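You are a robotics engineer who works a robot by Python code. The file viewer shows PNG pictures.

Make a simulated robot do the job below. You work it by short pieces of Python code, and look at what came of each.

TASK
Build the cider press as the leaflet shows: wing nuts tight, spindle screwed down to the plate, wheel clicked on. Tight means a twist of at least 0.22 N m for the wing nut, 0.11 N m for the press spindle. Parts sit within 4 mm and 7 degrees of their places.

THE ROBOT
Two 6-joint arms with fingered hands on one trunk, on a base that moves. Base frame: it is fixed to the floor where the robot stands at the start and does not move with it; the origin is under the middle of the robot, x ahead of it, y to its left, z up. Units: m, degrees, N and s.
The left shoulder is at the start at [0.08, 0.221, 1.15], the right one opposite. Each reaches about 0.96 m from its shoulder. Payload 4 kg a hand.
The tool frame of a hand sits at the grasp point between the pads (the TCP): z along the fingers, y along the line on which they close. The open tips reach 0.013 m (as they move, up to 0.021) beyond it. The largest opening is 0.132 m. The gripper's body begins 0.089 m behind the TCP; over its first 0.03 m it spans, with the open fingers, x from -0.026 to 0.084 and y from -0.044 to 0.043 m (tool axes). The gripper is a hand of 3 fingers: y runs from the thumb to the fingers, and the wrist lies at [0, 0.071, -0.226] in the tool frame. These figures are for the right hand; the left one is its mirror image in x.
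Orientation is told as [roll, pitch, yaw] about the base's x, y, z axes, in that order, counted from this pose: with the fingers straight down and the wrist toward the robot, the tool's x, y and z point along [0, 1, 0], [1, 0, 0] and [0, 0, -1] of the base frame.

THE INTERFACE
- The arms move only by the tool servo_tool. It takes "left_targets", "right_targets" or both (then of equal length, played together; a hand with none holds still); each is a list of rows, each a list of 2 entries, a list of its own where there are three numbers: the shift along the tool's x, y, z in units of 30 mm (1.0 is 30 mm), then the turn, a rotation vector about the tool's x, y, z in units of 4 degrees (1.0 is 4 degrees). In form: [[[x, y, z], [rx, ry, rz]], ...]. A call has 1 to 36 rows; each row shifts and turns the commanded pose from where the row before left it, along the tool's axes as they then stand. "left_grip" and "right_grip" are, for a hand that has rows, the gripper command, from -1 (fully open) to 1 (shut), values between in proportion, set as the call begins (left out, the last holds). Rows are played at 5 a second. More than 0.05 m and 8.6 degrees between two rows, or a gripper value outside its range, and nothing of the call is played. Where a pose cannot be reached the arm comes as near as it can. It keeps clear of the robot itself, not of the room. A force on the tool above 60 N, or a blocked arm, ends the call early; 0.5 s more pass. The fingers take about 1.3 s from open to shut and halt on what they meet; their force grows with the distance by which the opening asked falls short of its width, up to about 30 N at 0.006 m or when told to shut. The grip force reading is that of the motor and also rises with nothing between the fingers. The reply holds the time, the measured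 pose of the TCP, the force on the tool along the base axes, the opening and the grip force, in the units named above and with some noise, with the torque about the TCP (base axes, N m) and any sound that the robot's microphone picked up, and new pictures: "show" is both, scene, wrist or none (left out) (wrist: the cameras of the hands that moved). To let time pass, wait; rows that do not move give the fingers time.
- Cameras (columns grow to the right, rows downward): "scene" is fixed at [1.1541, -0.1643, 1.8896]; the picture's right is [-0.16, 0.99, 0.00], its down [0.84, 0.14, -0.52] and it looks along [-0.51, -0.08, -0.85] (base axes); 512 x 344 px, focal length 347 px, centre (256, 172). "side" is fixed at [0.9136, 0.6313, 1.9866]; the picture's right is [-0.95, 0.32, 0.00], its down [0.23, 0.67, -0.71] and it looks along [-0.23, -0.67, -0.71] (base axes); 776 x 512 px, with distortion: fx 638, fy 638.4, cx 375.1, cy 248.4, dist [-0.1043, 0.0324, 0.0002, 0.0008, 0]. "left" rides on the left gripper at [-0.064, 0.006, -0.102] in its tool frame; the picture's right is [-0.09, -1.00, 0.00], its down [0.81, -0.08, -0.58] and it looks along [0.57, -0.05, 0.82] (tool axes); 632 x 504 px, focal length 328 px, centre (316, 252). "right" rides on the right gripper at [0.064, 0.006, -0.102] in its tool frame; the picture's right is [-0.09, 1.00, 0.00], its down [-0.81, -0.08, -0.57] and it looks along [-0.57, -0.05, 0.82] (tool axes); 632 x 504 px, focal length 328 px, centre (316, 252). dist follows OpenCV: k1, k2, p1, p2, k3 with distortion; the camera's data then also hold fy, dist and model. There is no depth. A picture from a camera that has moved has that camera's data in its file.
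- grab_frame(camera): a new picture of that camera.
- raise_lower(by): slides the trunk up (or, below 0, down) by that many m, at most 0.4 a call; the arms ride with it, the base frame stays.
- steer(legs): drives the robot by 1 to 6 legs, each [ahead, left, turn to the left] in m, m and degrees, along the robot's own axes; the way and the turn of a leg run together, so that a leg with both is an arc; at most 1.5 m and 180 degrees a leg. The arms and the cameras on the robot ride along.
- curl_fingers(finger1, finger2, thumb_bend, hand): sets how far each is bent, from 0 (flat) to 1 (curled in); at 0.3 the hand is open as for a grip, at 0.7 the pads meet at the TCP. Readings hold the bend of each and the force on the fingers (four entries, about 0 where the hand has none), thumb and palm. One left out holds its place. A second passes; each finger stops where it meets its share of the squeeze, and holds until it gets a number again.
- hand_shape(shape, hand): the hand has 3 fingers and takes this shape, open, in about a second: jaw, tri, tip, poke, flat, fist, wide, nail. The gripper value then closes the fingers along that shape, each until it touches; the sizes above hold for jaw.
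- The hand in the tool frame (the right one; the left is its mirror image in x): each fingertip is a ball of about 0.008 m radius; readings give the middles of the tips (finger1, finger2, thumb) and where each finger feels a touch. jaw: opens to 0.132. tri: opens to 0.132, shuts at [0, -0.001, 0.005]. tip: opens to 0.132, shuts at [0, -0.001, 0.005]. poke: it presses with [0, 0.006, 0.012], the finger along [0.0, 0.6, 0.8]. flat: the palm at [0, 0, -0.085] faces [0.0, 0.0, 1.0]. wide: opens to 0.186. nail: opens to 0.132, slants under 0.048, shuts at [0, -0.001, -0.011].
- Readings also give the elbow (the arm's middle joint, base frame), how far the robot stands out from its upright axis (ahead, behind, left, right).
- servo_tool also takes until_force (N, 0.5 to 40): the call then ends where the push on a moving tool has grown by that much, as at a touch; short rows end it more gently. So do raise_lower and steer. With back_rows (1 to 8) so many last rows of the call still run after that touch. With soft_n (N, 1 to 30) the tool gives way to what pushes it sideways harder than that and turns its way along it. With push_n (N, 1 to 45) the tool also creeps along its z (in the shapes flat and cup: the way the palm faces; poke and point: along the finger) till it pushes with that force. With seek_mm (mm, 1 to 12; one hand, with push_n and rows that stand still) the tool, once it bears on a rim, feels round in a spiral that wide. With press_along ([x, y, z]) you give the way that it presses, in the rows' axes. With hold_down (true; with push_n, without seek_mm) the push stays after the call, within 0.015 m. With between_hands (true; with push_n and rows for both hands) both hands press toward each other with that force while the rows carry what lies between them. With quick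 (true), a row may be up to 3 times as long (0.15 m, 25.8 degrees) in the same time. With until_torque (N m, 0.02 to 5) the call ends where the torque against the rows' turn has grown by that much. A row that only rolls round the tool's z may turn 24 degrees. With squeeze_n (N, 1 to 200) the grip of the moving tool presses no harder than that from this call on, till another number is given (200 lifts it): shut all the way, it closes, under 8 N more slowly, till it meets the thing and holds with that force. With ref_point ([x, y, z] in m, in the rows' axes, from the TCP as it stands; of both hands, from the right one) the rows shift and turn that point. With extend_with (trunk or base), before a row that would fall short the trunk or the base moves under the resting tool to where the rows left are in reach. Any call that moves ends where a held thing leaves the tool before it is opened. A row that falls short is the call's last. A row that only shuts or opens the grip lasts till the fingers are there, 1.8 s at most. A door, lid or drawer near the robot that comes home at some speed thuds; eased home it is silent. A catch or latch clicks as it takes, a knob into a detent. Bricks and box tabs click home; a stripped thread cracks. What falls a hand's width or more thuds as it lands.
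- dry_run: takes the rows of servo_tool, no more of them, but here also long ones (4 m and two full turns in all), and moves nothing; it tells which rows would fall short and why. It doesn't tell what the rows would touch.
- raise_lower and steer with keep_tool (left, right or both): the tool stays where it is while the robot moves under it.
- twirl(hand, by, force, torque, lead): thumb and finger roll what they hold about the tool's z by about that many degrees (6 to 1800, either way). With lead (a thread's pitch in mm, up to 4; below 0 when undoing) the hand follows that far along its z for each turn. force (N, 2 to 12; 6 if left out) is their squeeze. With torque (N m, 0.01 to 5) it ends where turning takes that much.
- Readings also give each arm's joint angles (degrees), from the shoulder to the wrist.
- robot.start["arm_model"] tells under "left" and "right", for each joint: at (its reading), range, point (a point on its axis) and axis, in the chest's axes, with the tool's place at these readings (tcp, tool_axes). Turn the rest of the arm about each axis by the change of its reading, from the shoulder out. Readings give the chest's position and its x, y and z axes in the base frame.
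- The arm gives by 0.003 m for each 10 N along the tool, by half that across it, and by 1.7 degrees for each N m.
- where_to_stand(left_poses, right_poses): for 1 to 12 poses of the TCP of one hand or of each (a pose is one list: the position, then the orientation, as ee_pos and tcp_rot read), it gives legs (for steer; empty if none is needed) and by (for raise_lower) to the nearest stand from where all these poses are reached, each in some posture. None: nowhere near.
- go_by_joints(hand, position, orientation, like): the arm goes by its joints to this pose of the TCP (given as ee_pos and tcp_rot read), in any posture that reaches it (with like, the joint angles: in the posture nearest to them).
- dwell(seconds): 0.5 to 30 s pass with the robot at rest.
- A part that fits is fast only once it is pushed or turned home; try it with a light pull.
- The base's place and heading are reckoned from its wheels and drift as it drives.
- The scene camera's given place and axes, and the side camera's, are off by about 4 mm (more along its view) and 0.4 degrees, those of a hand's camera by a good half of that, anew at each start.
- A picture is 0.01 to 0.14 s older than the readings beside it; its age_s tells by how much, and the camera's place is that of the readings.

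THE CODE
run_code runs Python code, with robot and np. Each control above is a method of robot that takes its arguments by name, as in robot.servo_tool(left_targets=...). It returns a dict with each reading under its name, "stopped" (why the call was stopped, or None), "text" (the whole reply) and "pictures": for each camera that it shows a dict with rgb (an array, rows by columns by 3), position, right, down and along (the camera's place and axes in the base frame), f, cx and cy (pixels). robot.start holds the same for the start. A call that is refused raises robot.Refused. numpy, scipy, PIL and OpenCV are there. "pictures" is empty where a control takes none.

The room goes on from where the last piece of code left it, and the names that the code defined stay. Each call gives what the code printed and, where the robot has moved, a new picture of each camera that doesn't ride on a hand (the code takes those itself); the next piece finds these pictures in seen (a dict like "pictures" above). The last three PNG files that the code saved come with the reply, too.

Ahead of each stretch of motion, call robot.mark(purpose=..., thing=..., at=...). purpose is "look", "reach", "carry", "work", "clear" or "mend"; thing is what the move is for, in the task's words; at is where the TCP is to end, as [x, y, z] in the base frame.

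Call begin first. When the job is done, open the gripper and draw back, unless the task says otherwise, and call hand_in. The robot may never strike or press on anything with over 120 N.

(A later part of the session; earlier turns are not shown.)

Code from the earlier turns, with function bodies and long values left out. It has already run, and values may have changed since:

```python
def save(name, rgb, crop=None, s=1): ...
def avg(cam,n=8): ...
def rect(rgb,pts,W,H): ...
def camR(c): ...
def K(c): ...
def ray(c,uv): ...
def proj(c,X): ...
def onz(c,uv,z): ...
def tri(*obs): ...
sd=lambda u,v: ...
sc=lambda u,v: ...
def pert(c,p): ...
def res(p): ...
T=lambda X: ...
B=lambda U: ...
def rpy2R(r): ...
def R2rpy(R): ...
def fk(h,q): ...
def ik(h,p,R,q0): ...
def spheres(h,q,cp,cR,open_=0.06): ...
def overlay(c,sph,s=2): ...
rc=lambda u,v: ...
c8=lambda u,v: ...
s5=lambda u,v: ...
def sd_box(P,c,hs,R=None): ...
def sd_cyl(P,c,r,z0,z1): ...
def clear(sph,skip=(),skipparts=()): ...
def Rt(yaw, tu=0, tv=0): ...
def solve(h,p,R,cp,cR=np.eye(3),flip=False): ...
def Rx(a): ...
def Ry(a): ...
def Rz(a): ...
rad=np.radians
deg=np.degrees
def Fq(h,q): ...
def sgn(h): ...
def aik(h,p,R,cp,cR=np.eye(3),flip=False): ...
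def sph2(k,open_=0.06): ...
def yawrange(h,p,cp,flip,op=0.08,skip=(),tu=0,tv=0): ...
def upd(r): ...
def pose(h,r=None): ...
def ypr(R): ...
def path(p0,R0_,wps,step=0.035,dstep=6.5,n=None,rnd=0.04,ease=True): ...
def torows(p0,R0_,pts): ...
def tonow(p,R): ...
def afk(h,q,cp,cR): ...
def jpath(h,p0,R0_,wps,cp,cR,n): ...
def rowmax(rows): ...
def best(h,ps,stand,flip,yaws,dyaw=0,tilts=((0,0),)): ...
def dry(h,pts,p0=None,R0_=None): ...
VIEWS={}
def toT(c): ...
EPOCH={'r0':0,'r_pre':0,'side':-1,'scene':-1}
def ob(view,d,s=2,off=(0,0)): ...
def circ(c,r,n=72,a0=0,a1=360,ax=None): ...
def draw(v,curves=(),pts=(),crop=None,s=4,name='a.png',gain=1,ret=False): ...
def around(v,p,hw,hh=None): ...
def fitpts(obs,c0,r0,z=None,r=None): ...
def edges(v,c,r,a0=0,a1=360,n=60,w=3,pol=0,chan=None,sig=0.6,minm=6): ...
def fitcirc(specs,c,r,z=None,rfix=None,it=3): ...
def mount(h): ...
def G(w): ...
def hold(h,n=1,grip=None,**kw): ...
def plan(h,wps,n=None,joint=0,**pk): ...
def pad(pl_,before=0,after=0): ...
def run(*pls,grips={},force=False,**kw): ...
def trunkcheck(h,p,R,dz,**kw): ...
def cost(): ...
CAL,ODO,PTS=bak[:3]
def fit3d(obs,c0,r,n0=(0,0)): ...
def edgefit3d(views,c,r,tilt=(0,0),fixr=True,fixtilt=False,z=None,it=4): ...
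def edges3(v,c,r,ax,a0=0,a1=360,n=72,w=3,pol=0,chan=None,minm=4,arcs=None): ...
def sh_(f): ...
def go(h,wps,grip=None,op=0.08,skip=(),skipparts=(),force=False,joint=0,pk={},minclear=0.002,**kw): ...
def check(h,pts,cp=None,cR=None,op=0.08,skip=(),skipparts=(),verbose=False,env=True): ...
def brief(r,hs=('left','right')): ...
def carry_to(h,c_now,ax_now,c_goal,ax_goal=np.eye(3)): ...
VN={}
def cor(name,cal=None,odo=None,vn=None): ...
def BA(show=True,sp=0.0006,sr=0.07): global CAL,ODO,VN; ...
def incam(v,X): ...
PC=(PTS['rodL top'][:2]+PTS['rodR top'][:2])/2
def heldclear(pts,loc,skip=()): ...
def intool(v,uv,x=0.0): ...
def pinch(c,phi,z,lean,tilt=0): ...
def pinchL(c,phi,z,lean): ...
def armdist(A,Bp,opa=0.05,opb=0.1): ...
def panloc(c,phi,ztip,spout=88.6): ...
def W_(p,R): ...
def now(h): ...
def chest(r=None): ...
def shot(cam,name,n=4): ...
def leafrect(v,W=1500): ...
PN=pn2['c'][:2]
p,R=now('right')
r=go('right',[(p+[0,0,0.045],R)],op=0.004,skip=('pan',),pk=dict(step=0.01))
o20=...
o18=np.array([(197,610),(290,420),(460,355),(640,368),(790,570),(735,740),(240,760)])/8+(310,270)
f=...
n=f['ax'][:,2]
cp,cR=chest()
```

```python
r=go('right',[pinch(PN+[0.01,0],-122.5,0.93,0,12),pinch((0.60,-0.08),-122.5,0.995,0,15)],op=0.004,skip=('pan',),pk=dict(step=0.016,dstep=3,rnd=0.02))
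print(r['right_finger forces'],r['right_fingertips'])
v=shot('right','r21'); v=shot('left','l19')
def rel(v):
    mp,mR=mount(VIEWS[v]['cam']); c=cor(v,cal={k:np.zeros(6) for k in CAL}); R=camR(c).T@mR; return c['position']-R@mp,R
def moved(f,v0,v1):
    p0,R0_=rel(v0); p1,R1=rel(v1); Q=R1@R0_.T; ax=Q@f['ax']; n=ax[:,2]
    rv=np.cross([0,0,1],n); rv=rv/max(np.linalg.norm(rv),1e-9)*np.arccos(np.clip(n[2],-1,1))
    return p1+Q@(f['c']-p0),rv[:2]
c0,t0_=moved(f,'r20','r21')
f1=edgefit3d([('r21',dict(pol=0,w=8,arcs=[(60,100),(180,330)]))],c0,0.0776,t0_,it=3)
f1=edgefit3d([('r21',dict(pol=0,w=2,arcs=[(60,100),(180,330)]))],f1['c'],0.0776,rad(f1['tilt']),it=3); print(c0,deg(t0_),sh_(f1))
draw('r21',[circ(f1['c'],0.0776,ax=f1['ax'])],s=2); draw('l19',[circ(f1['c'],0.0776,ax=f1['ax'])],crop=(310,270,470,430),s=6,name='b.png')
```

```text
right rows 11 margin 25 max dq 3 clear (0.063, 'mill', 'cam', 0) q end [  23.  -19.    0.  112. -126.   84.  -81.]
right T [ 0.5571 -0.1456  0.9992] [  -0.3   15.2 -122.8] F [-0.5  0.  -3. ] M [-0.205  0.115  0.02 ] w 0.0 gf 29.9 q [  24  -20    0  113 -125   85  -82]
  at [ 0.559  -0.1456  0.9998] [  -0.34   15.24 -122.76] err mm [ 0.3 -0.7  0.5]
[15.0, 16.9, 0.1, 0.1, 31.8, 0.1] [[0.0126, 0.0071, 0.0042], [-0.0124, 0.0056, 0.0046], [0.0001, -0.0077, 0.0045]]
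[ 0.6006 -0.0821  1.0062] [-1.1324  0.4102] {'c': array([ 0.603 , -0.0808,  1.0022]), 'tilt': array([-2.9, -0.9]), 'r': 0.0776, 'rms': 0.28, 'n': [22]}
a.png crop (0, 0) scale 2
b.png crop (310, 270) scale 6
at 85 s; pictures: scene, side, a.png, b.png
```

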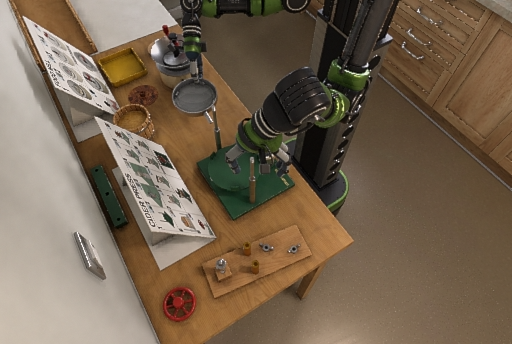

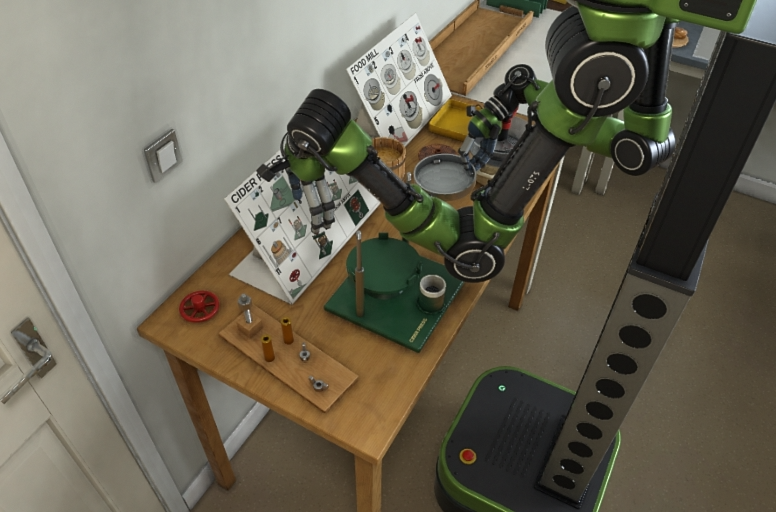

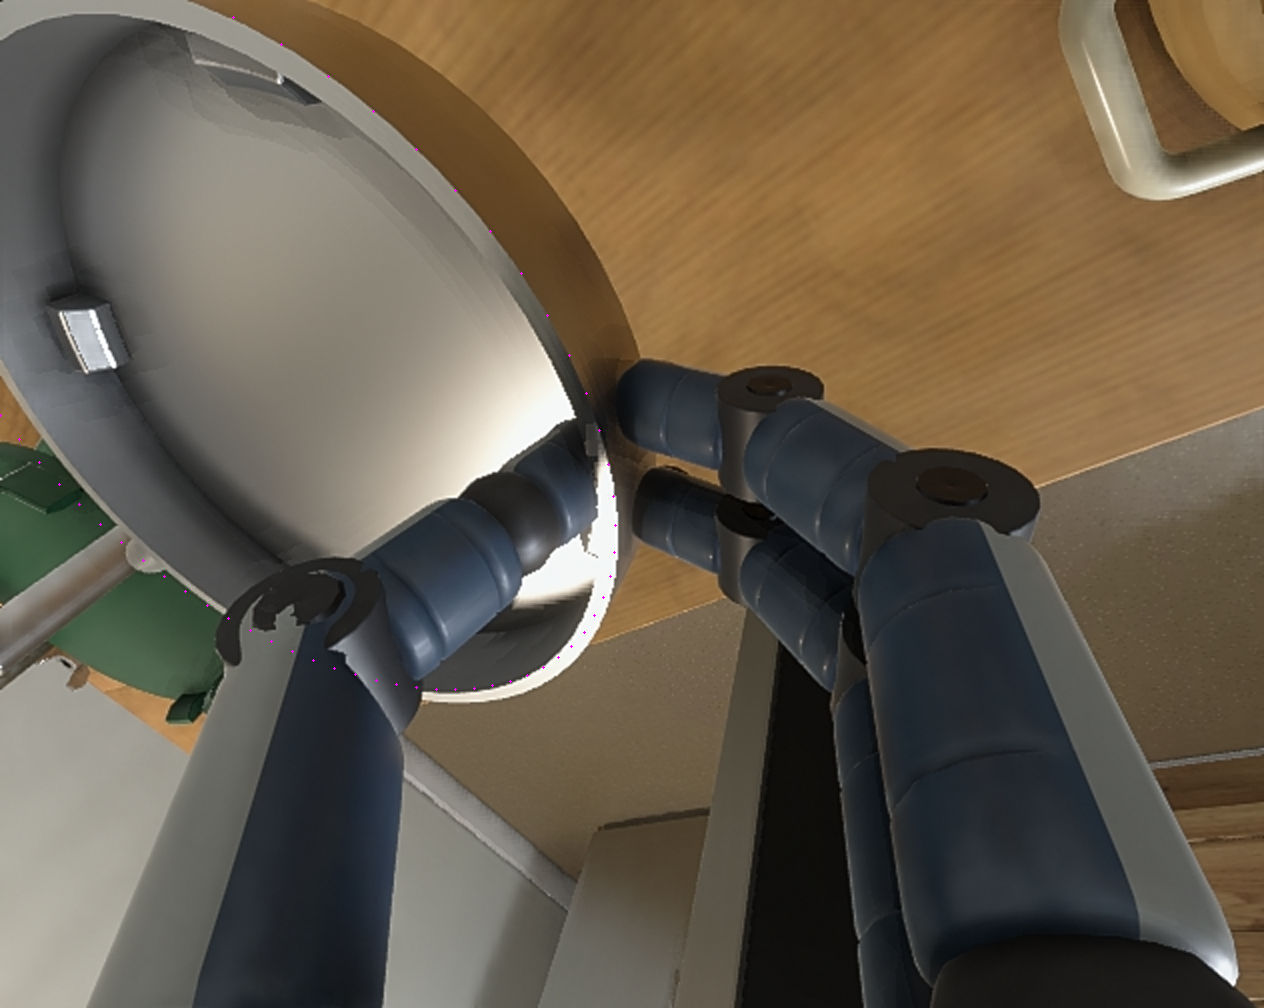

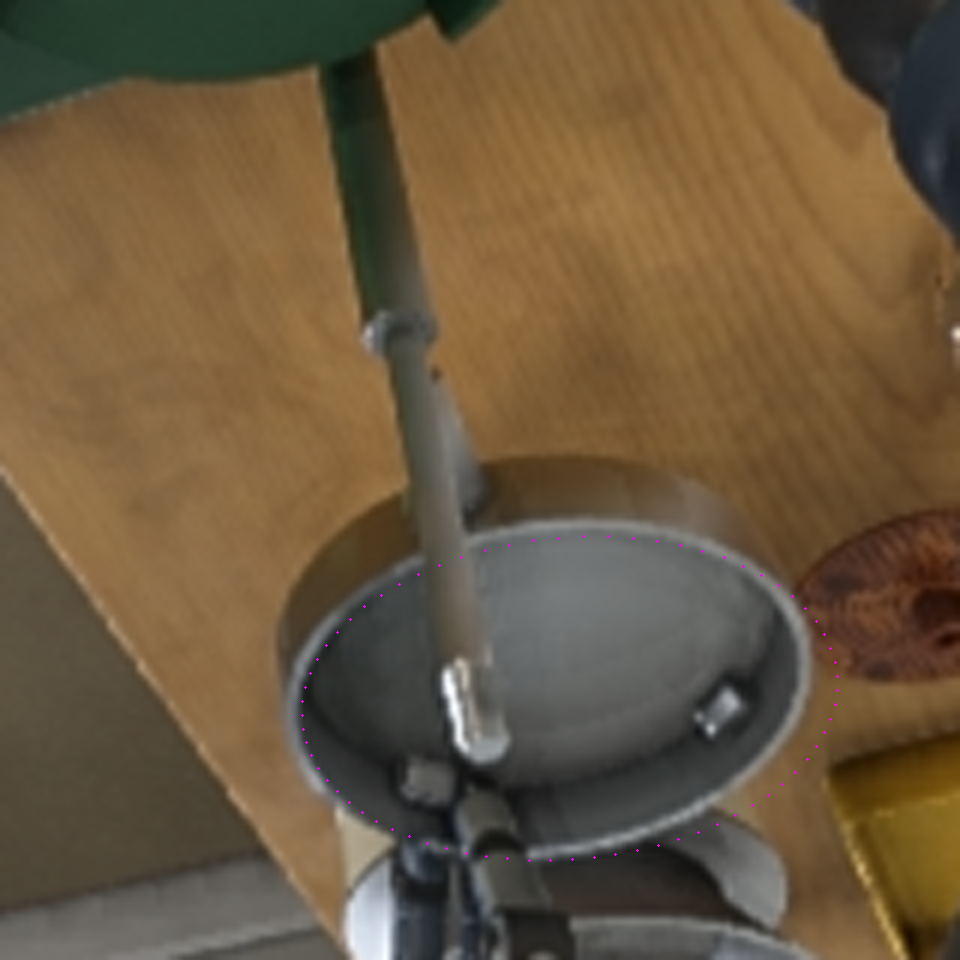

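```python
o21=np.array([(205,0),(330,77),(455,190),(545,310),(600,430),(618,520),(605,615),(550,680),(460,702),(200,595),(100,510),(30,430)])/2
o19=np.array([(285,705),(350,605),(490,535),(600,520),(730,552),(812,660),(760,778),(540,858),(330,805)])/6+(310,270)
fa=fit3d([('r21',o21)],(0.6,-0.082,0.999),0.0776,(-0.08,0.03)); print(fa[0],fa[2:])
fb=fit3d([('r21',o21),('l19',o19)],(0.6,-0.082,0.999),0.0776,(-0.08,0.03)); print(fb[0],fb[2:])
f1=edgefit3d([('r21',dict(pol=0,w=1.5,arcs=[(70,100),(180,330)]))],fa[0],0.0776,rad(fa[2]),it=3); print(sh_(f1))
p,R=rel('r21'); n=f1['ax'][:,2]
loc=[(R.T@(x-p),0.013) for x in circ(f1['c']-n*0.013,0.066,24,ax=f1['ax'])]+[(R.T@(f1['c']+f1['ax']@np.array([0.003,r_,-0.018])-p),0.008) for r_ in (0.085,0.10,0.12)]
W=[pinch((0.69,-0.04),-122,1.005,0,15),pinch((0.73,0.04),-120,1.01,0,15),pinch((0.73,0.14),-103,1.01,0,15),pinch((0.705,0.203),-62,1.01,0,15),pinch(PC+[0.002,0],-32,1.005,0,15)]
P1=plan('right',W,step=0.022,dstep=4.5,rnd=0.03)
a=check('right',P1['pts'],op=0.004,skip=('pan',)); b=heldclear(P1['pts'],loc,skip=('pan',))
PLs=dict(h='left',pts=[now('left')]); print('arm-arm',armdist(PLs,P1,0.08,0.01))
if min(a,b)>0.008:
    r=run(P1); print(r['right_finger forces'])
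    v=shot('right','r22'); v=shot('left','l20'); draw('r22',s=2); draw('l20',crop=(230,150,450,330),s=6,name='b.png',gain=1.3)
```

```text
[ 0.6017 -0.0824  1.003 ] (array([-4.4,  1.3]), np.float64(0.41))
[ 0.6012 -0.0809  1.0012] (array([-3.5,  1.9]), np.float64(1.29))
{'c': array([ 0.601 , -0.0808,  1.0012]), 'tilt': array([-3.7,  2.2]), 'r': 0.0776, 'rms': 0.09, 'n': [30]}
right rows 31 margin 6 max dq 5 clear (0.062, 'rods', 'palm', 30) q end [ -25.   38.    0.   41. -133.  109. -119.]
held clear (0.02, 'rods', 'held', 29)
arm-arm 0.191
right T [0.6765 0.1684 1.0071] [ -0.1  14.9 -32.2] F [-0.6 -0.2 -2.5] M [-0.1   -0.219  0.01 ] w 0.0 gf 29.7 q [ -26   36    0   45 -133  110 -118]
  at [0.6771 0.1702 1.0067] [  0.03  15.05 -32.07] err mm [-3.2  2.2 -2.6]
[14.8, 17.4, 0.0, 0.0, 31.9, 0.1]
a.png crop (0, 0) scale 2
b.png crop (230, 150) scale 6
at 92 s; pictures: scene, side, a.png, b.png
```

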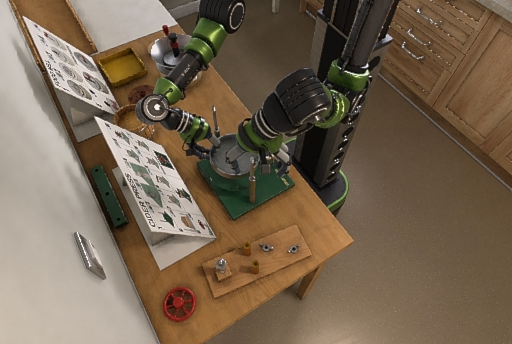

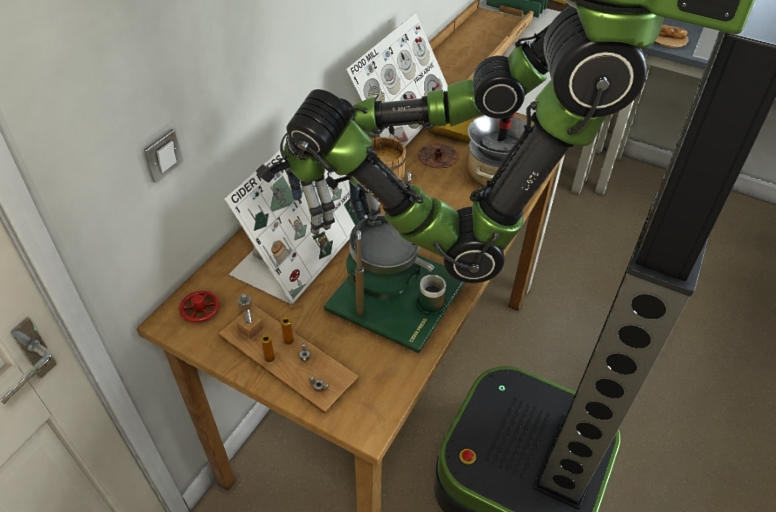

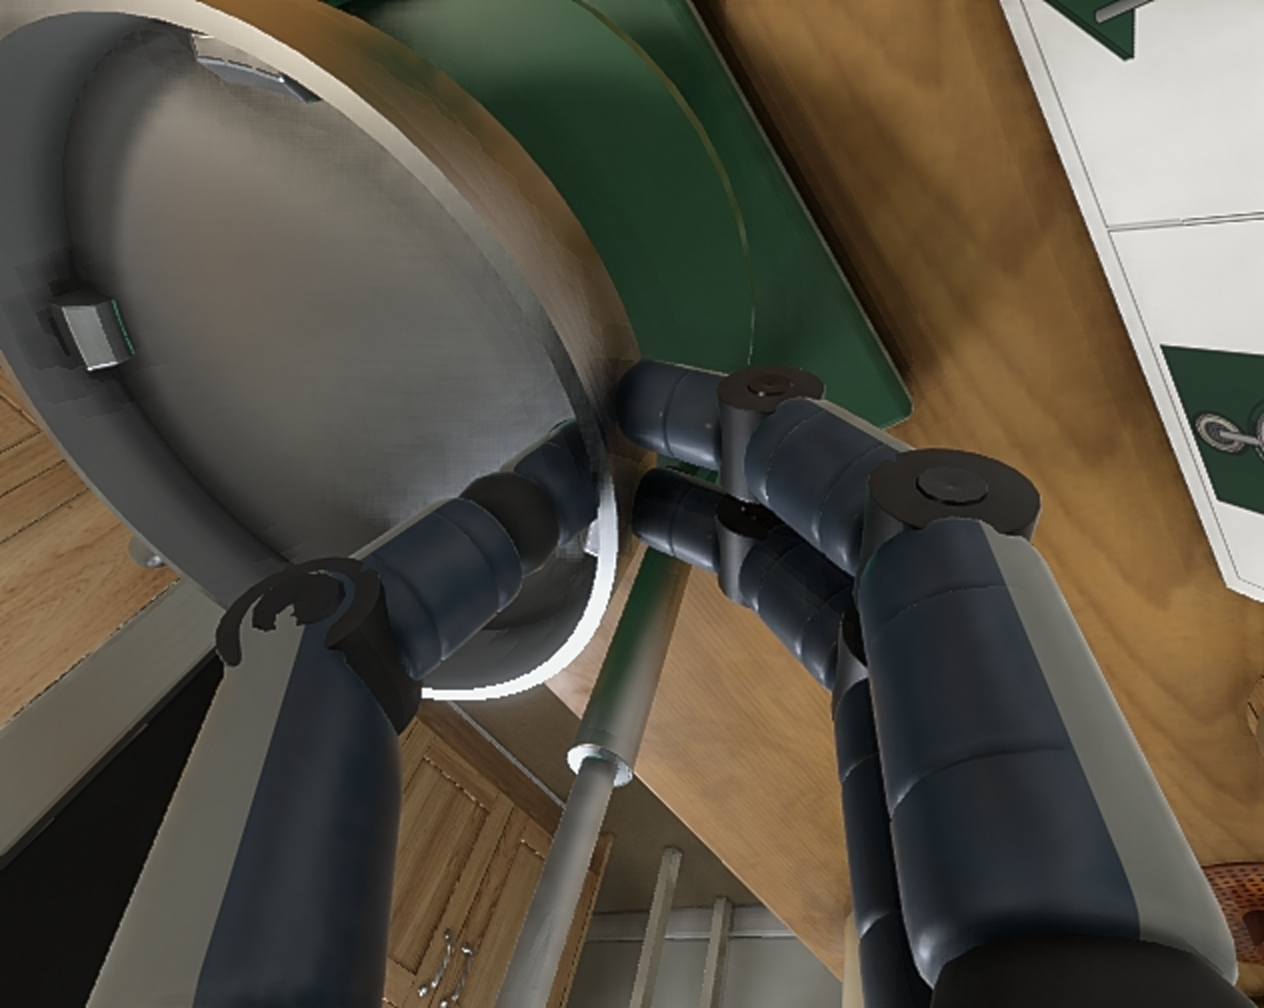

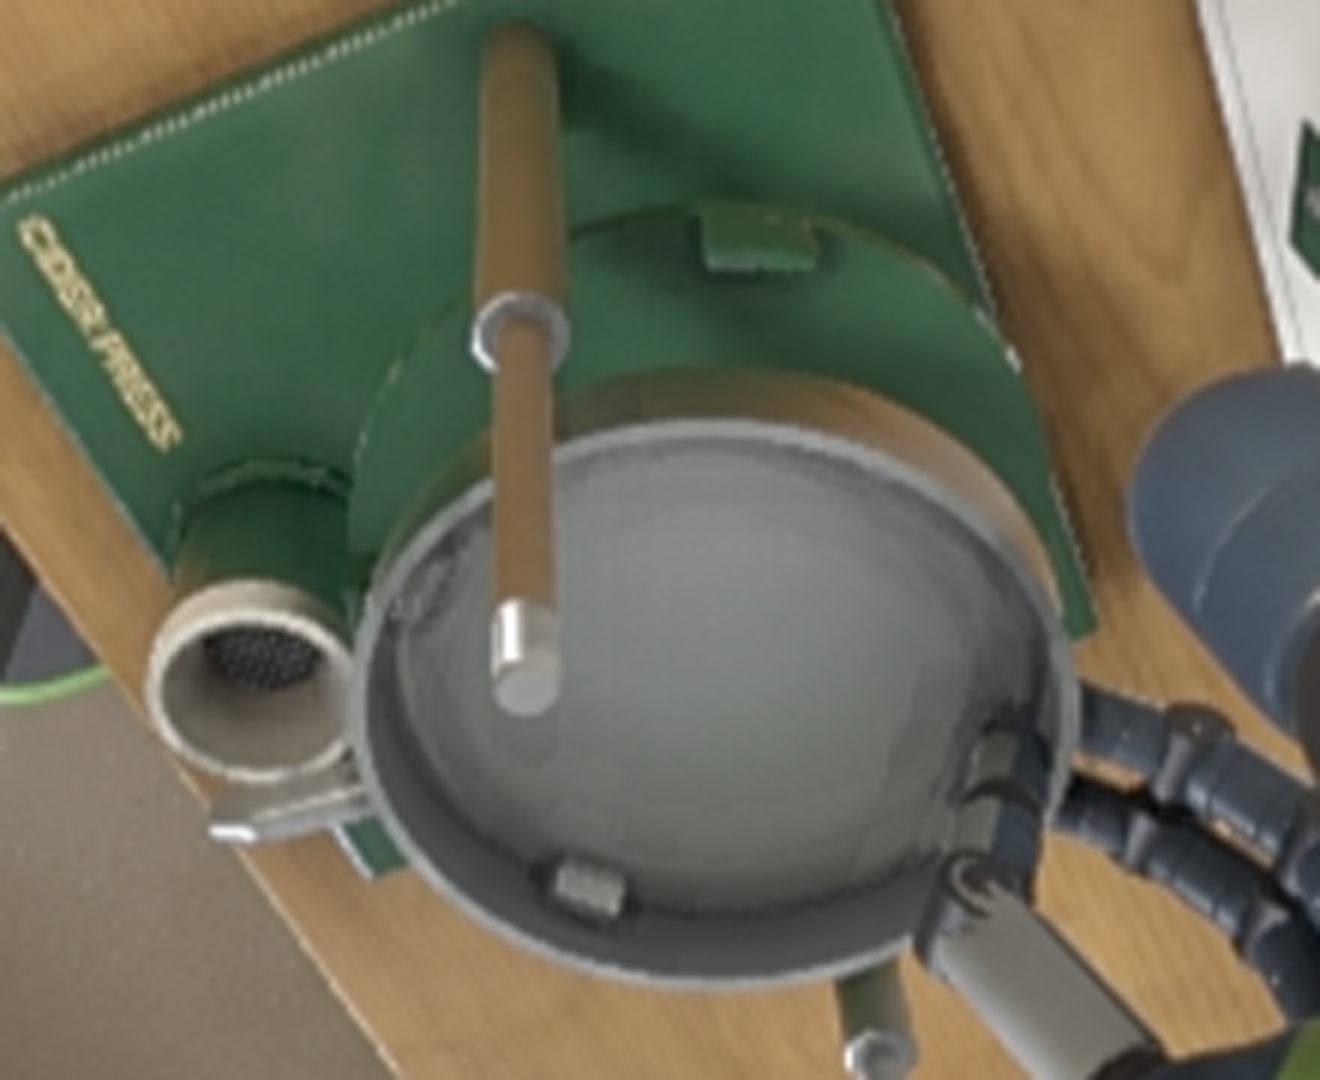

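```python
ob('r22',{'rodR shoulder':(600,764),'base BR':(913,420),'leaf BR':(1226,584)})
EPOCH['l20']=2; VN['l20']=VN['l17'].copy()
print(VIEWS['l20']['position']-VIEWS['l17']['position'])
ob('l20',{'rodL top':(526,688),'rodL shoulder':(521,337),'rodR shoulder':(879,1055),'txt C':(34,231),'base FR':(371,880),'base BR':(1097,636)},6,(230,150))
BA(show=['rodL top','rodR top','rodR shoulder','base BR'])
PC=(PTS['rodL top'][:2]+PTS['rodR top'][:2])/2
pd1=edgefit3d([('l20',dict(pol=0,w=2,arcs=[(0,45),(110,150)])),('l16',dict(pol=0,w=2,arcs=[(-40,45),(110,150),(215,250),(275,290)]))],(*PC,0.929),0.0855,fixtilt=True,fixr=False,z=0.929); print('ped L',sh_(pd1),PC)
pd2=edgefit3d([('r22',dict(pol=0,w=3,arcs=[(-35,25)]))],(*PC,0.929),pd1['r'],fixtilt=True,z=0.929); print('ped R',sh_(pd2))
c0,t0_=moved(f1,'r21','r22')
f2=edgefit3d([('r22',dict(pol=0,w=2,arcs=[(160,190),(270,420)]))],c0,0.0776,t0_); print('R',sh_(f2))
f3=edgefit3d([('l20',dict(pol=0,w=2,arcs=[(0,80),(110,300)]))],f2['c'],0.0776,rad(f2['tilt'])); print('L',sh_(f3))
f4=edgefit3d([('r22',dict(pol=0,w=2,arcs=[(160,190),(270,420)])),('l20',dict(pol=0,w=2,arcs=[(0,80),(110,300)]))],f2['c'],0.0776,rad(f2['tilt'])); print('both',sh_(f4))
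tip,e=tri((cor('r22'),np.array((146,550))/2),(cor('l20'),np.array((215,815))/6+(230,150))); print('spout tip',tip,e,deg(np.arctan2(*(tip-f4['c'])[1::-1])))
for uv,ang in (((590,890),-135),):
    x=onz(cor('l20'),np.array(uv)/6+(230,150),f4['c'][2]-0.014)-f4['c']; print(deg(np.arctan2(x[1],x[0])))
draw('r22',[circ(f4['c'],0.0776,ax=f4['ax']),circ((*PC,0.929),pd1['r'])],s=2); draw('l20',[circ(f4['c'],0.0776,ax=f4['ax']),circ((*PC,0.929),pd1['r'])],crop=(230,150,450,330),s=6,name='b.png',gain=1.3)
```

```text
[ 0.0014  0.0014 -0.0009]
left [-2.2  1.1 -1.1] [-0.02 -0.06  0.38] sd [0.5 0.8 1. ]
right [ 1.4 -1.8  1.9] [-0.02  0.14 -0.16] sd [0.5 0.8 1. ]
side [ 2.6  1.1 -4. ] [-0.13 -0.24 -0.02] sd [3.1 3.2 2.4]
scene [3.6 0.1 0.2] [ 0.02 -0.39  0.06] sd [2.8 3.  2.1]
odo {0: (array([0.8, 1.5]), np.float64(-0.41)), 2: (array([ 1.2, -0.1]), np.float64(0.03))}
view shifts {'l1': [0.1, -0.2, 0.2], 'l17': [0.4, -0.1, -0.1], 'l2': [0.1, 0.3, -0.2], 'l20': [-0.1, -0.1, 0.1], 'l4': [-0.3, 0.1, -0.5], 'l5': [0.4, 0.1, 0.8], 'l6': [0.1, 0.3, -0.5], 'l7': [-0.4, -0.1, -0.0], 'l9': [-0.1, 0.1, 0.5], 'r0': [-0.1, -0.1, -0.0], 'r1': [-0.1, 0.2, 0.2], 'r14': [0.4, -0.6, -0.3], 'r15': [-0.0, -0.0, -0.0], 'r2': [-0.5, -0.3, -0.1], 'r22': [-0.2, 0.2, 0.6], 'r3': [-0.1, 0.0, -0.1], 'r4': [-0.1, -0.3, -0.2], 'r6': [0.3, 0.4, 0.2], 'r7': [0.3, -0.2, -0.2], 'r_pre': [0.2, 0.0, -0.2]}
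rodL top [0.6148 0.3166 1.1156] [0.5 0.6 1.2] {'side': 0.3, 'scene': 0.3, 'r_pre': 0.2, 'l6': 0.2, 'l17': 0.2, 'l20': 0.4}
rodR top [0.6119 0.1008 1.1156] [0.6 0.6 1.2] {'side': 0.7, 'scene': 0.3, 'r1': 0.1}
base BR [0.6986 0.0784 0.8534] [0.9 1.  1.9] {'r_pre': 0.4, 'r1': 0.7, 'r2': 1.0, 'r6': 1.4, 'l17': 0.3, 'r22': 2.0, 'l20': 0.3}
rodR shoulder [0.6119 0.1008 1.0071] [0.5 0.6 1.2] {'r_pre': 0.5, 'r1': 0.2, 'l6': 0.4, 'r2': 0.4, 'l9': 0.3, 'l17': 0.8, 'r22': 0.5, 'l20': 0.3}
ped L {'c': array([0.6144, 0.2115, 0.929 ]), 'tilt': array([0., 0.]), 'r': 0.08696, 'rms': 0.35, 'n': [17, 33]} [0.6133 0.2087]
ped R {'c': array([0.615 , 0.2096, 0.929 ]), 'tilt': array([0., 0.]), 'r': 0.08696, 'rms': 0.24, 'n': [11]}
R {'c': array([0.6111, 0.2124, 1.0075]), 'tilt': array([-2.1, -4.4]), 'r': 0.0776, 'rms': 0.09, 'n': [30]}
L {'c': array([0.6115, 0.2143, 1.0101]), 'tilt': array([-1.9, -5.1]), 'r': 0.0776, 'rms': 0.1, 'n': [28]}
both {'c': array([0.611 , 0.2123, 1.0074]), 'tilt': array([-2.2, -4.3]), 'r': 0.0776, 'rms': 0.1, 'n': [30, 25]}
spout tip [0.4882 0.217  0.9798] [0.4, 0.4] 177.80960442827353
-136.79349864428906
a.png crop (0, 0) scale 2
b.png crop (230, 150) scale 6
at 92 s; pictures: a.png, b.png
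```

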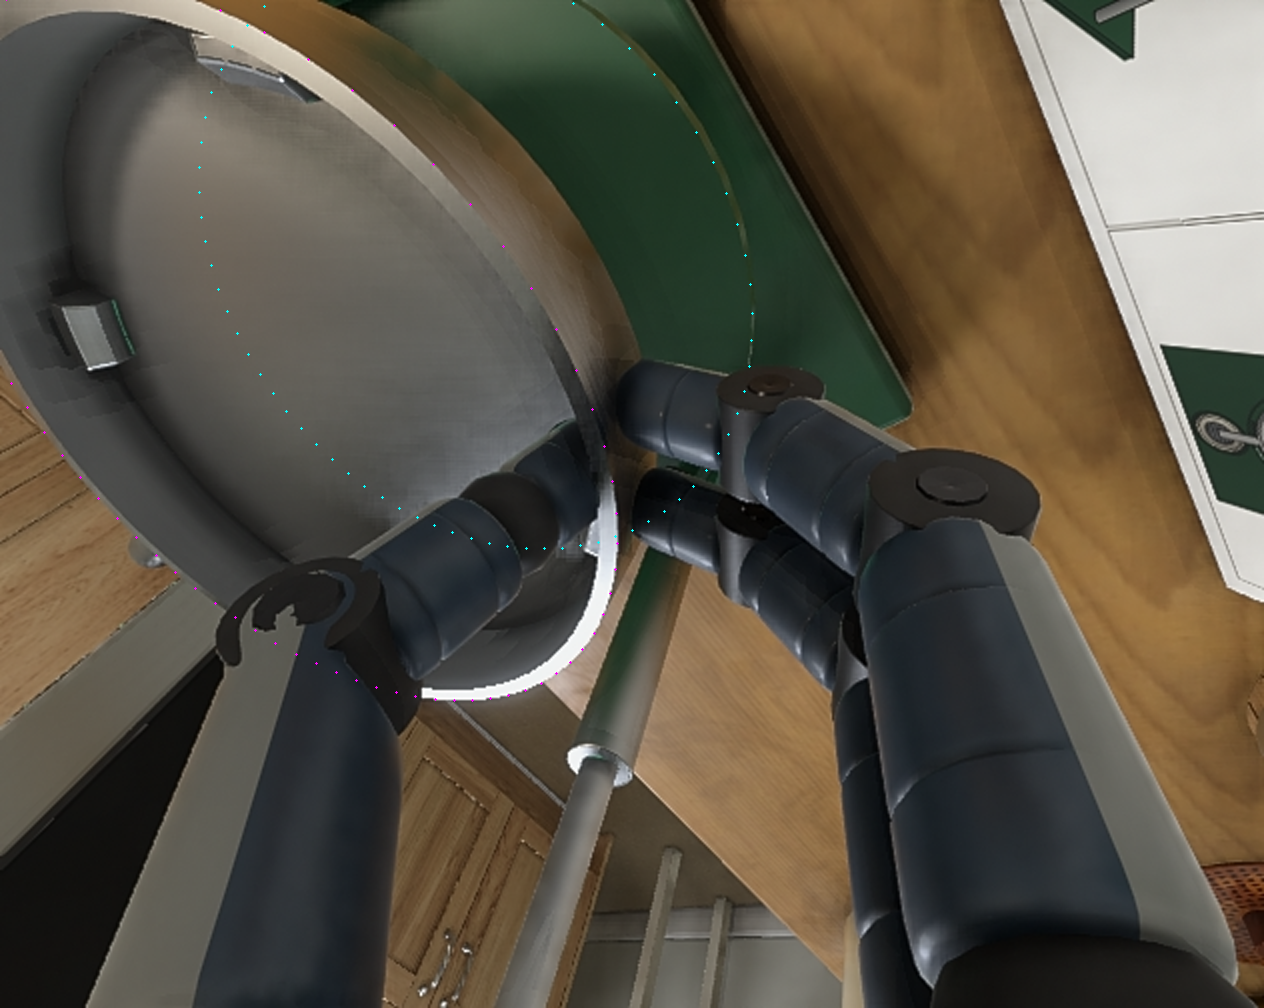

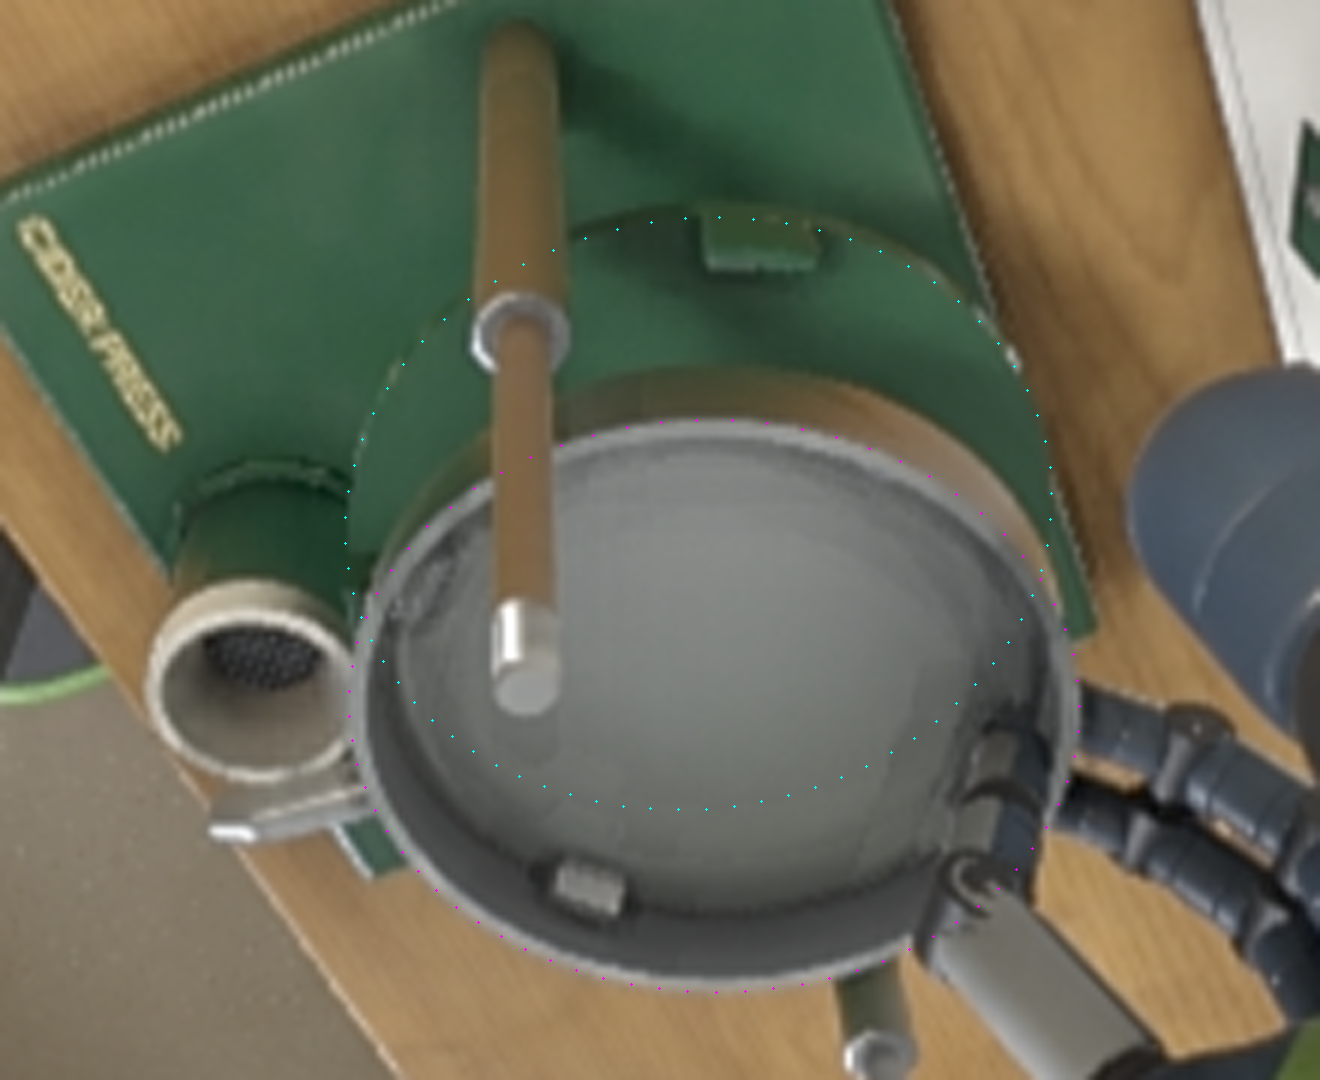

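```python
bot=f4['c']-0.026*f4['ax'][:,2]; p,R=now('right'); Q=Rz(rad(1.2)); goal=np.array([0.6143,0.2087,bot[2]-0.012])
pv,Rv=rel('r22'); print(bot,pv,p)
newp=p+((goal+Q@(pv-bot))-pv)
r=go('right',[(newp,Q@R)],op=0.004,skip=('pan',),pk=dict(n=3))
p,R=now('left'); trunkcheck('left',p,R,-0.06); p,R=now('right'); trunkcheck('right',p,R,-0.05,op=0.004,skip=('ped','pan'))
r=upd(robot.raise_lower(by=-0.048,until_force=6)); brief(r); print(r['right_finger forces'],r['right_fingertips'])
v=shot('right','r23'); v=shot('left','l21')
draw('r23',[circ((*PC,0.955),0.0776)],s=2); draw('l21',[circ((*PC,0.955),0.0776)],crop=around('l21',(0.58,0.21,0.95),120,90),s=6,name='b.png',gain=1.3)
```

```text
[0.6129 0.2113 0.9815] [0.6762 0.1705 1.0073] [0.6765 0.1703 1.0067]
right rows 3 margin 6 max dq 2 clear (0.048, 'ped', 'fing', 2) q end [ -25.   39.    0.   36. -135.  107. -123.]
right T [0.6787 0.168  0.9971] [ -0.2  14.7 -30.8] F [-0.4  0.4 -2.3] M [-0.142 -0.221  0.01 ] w 0.0 gf 29.6 q [ -26   38    0   39 -135  108 -122]
  at [0.6793 0.1672 0.9967] [ -0.21  14.57 -30.62] err mm [ 0.6 -1.8  2. ]
left trunk move clear (0.105, 'rods', 'fing', np.float64(1.0))
right trunk move clear (0.05, 'rods', 'fore', np.float64(1.0))
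left T [0.6586 0.4134 1.1859] [  0.3   0.3 149.6] F [ 0.5  0.2 -0.3] M [ 0.046 -0.054 -0.01 ] w 0.0777 gf 0.1 q [  25   13    0  126   35 -110  146]
right T [0.6796 0.165  0.9501] [ -0.2  14.9 -30.7] F [ 0.6 -0.  -2.4] M [-0.043 -0.109 -0.01 ] w 0.0 gf 30.1 q [ -26   38    0   39 -134  109 -121]
[13.0, 16.5, 0.0, 0.0, 29.3, 0.0] [[0.0126, 0.0071, 0.0042], [-0.0124, 0.0056, 0.0046], [-0.0002, -0.0072, 0.0038]]
a.png crop (0, 0) scale 2
b.png crop (205, 185) scale 6
at 97 s; pictures: scene, side, a.png, b.png
```

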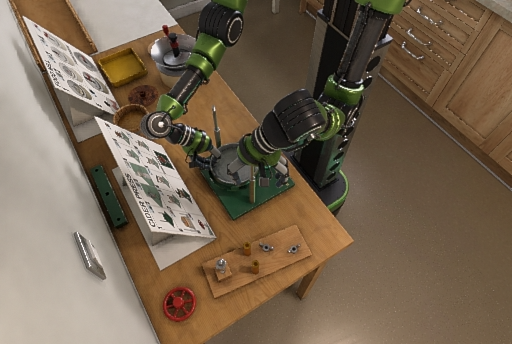

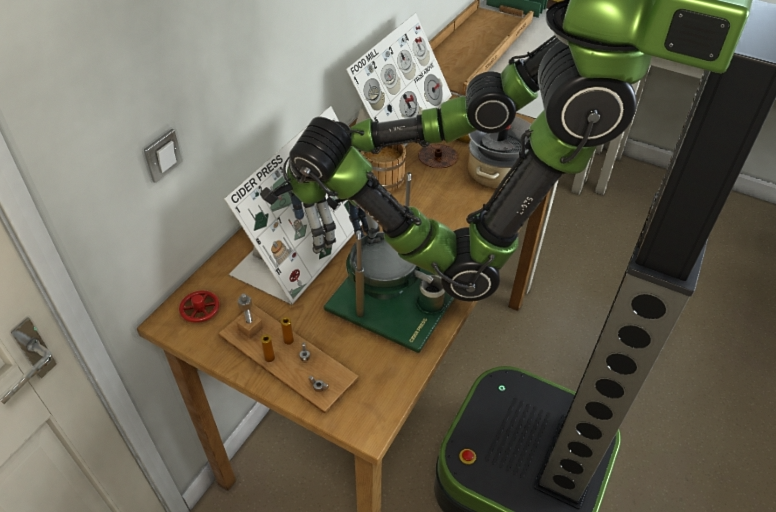

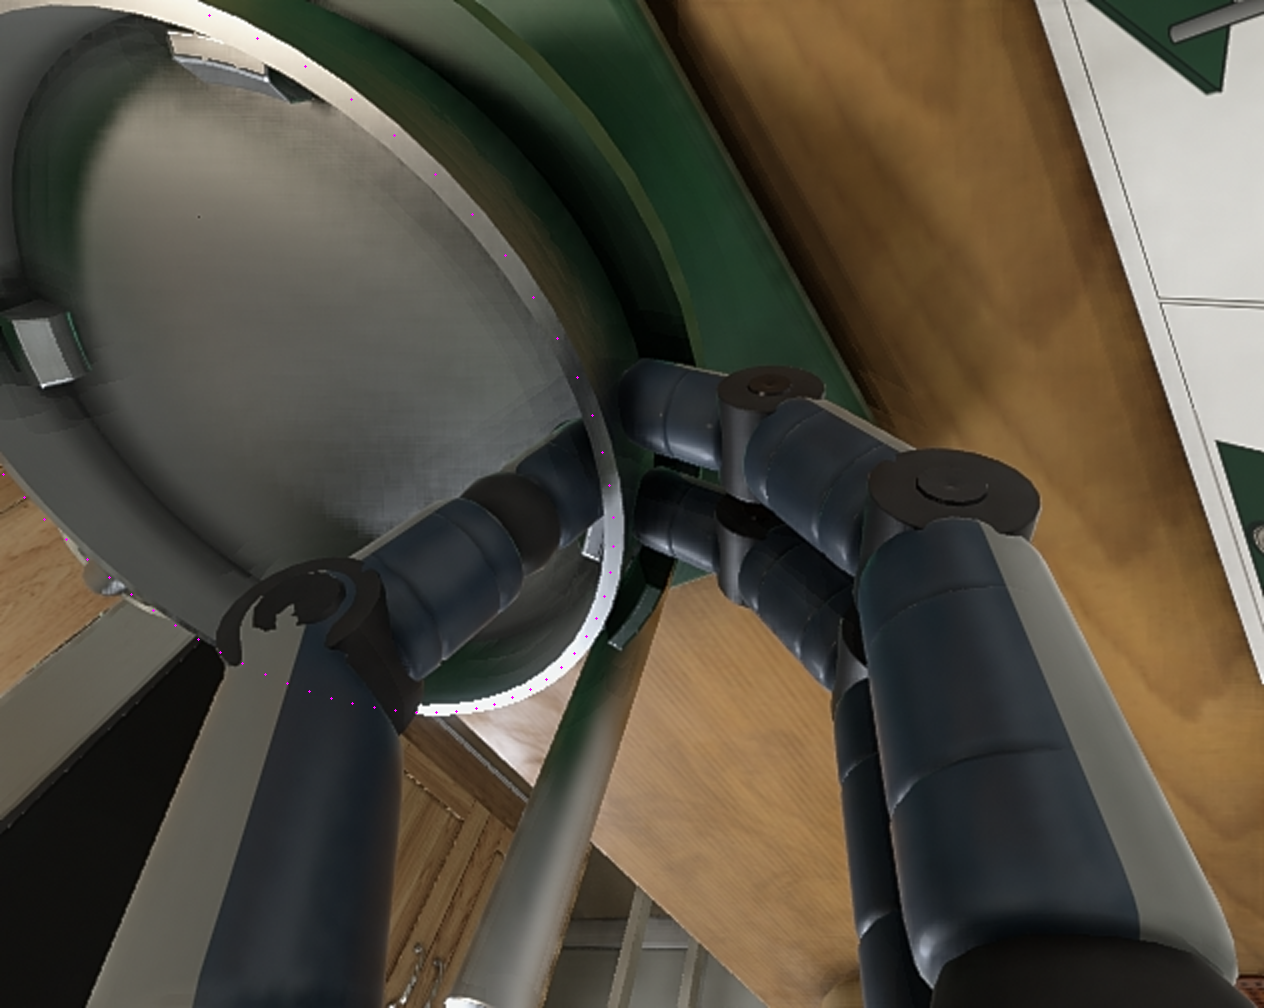

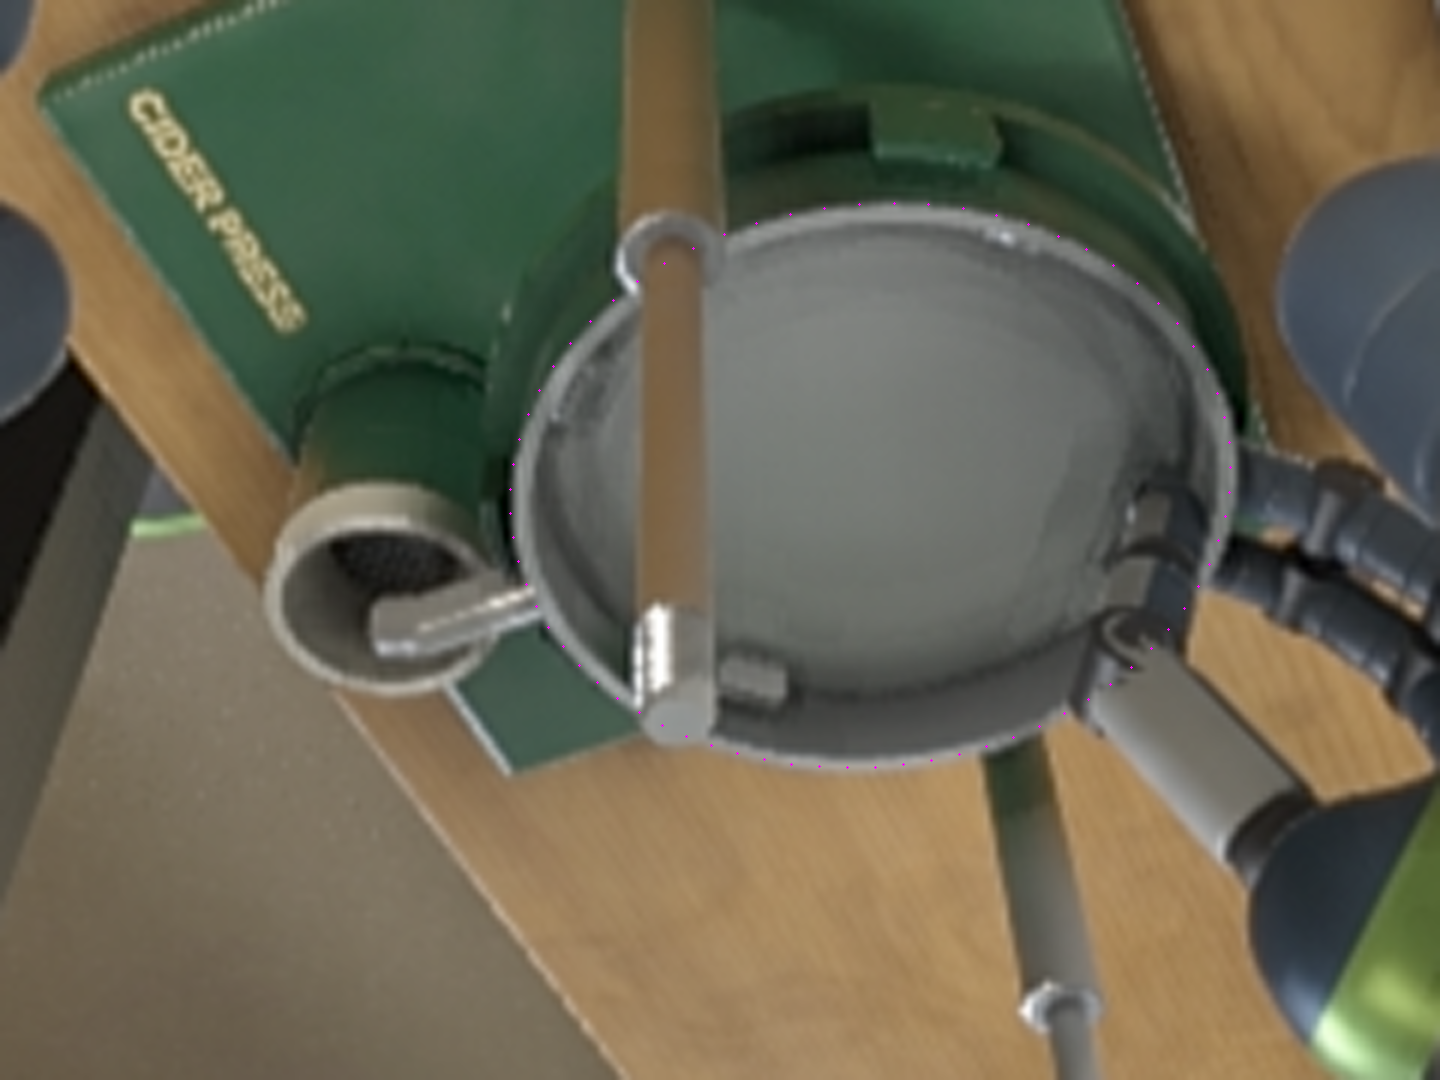

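```python
p,R=now('right')
r=go('right',[(p+[0,0,-0.005],R)],op=0.004,skip=('pan','ped'),pk=dict(n=3,ease=False),until_force=3)
robot.mark(purpose='clear',thing='juice pan',at=list(B((0.70,0.14,1.02))))
r=hold('right',2,grip=1-0.022/0.093)
v=shot('right','r24'); v=shot('left','l22')
f5=edgefit3d([('l22',dict(pol=-1,w=2,arcs=[(0,80),(110,150),(200,225),(250,300)]))],(*PC,0.955),0.0776,(0,0)); print('L',sh_(f5))
f6=edgefit3d([('r24',dict(pol=0,w=3,arcs=[(160,190),(270,420)]))],(*PC,0.955),0.0776,(0,0)); print('R',sh_(f6))
draw('r24',[circ(f6['c'],0.0776,ax=f6['ax'])],s=2); draw('l22',[circ(f5['c'],0.0776,ax=f5['ax'])],crop=around('l21',(0.58,0.21,0.95),120,90),s=6,name='b.png',gain=1.3)
```

```text
right rows 3 margin 8 max dq 1 clear (0.052, 'rods', 'fore', 2) q end [ -25.   40.    0.   34. -135.  107. -123.]
STOPPED: stopped in row 3 (right hand): the force on the tool changed by as much as was asked; the commanded pose now lies on the row's line, as far along as the tool got
right T [0.6787 0.1673 0.9479] [ -0.2  14.9 -30.7] F [ 0.5 -0.6 -1.5] M [-0.057 -0.11   0.01 ] w 0.0 gf 29.8 q [ -26   38    0   39 -134  108 -121]
  at [0.6787 0.1681 0.9483] [ -0.21  14.94 -30.73] err mm [-1.9  0.5  4. ]
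right T [0.679  0.1677 0.9477] [ -0.3  15.  -30.8] F [0.5 0.7 0.1] M [-0.007 -0.007 -0.01 ] w 0.0223 gf 0.1 q [ -26   39    0   38 -134  108 -122]
L {'c': array([0.6141, 0.2112, 0.9564]), 'tilt': array([ 0.1, -0. ]), 'r': 0.0776, 'rms': 0.01, 'n': [34]}
R {'c': array([0.614 , 0.209 , 0.9552]), 'tilt': array([-0.2,  0. ]), 'r': 0.0776, 'rms': 0.06, 'n': [30]}
a.png crop (0, 0) scale 2
b.png crop (205, 185) scale 6
at 100 s; pictures: scene, side, a.png, b.png
```

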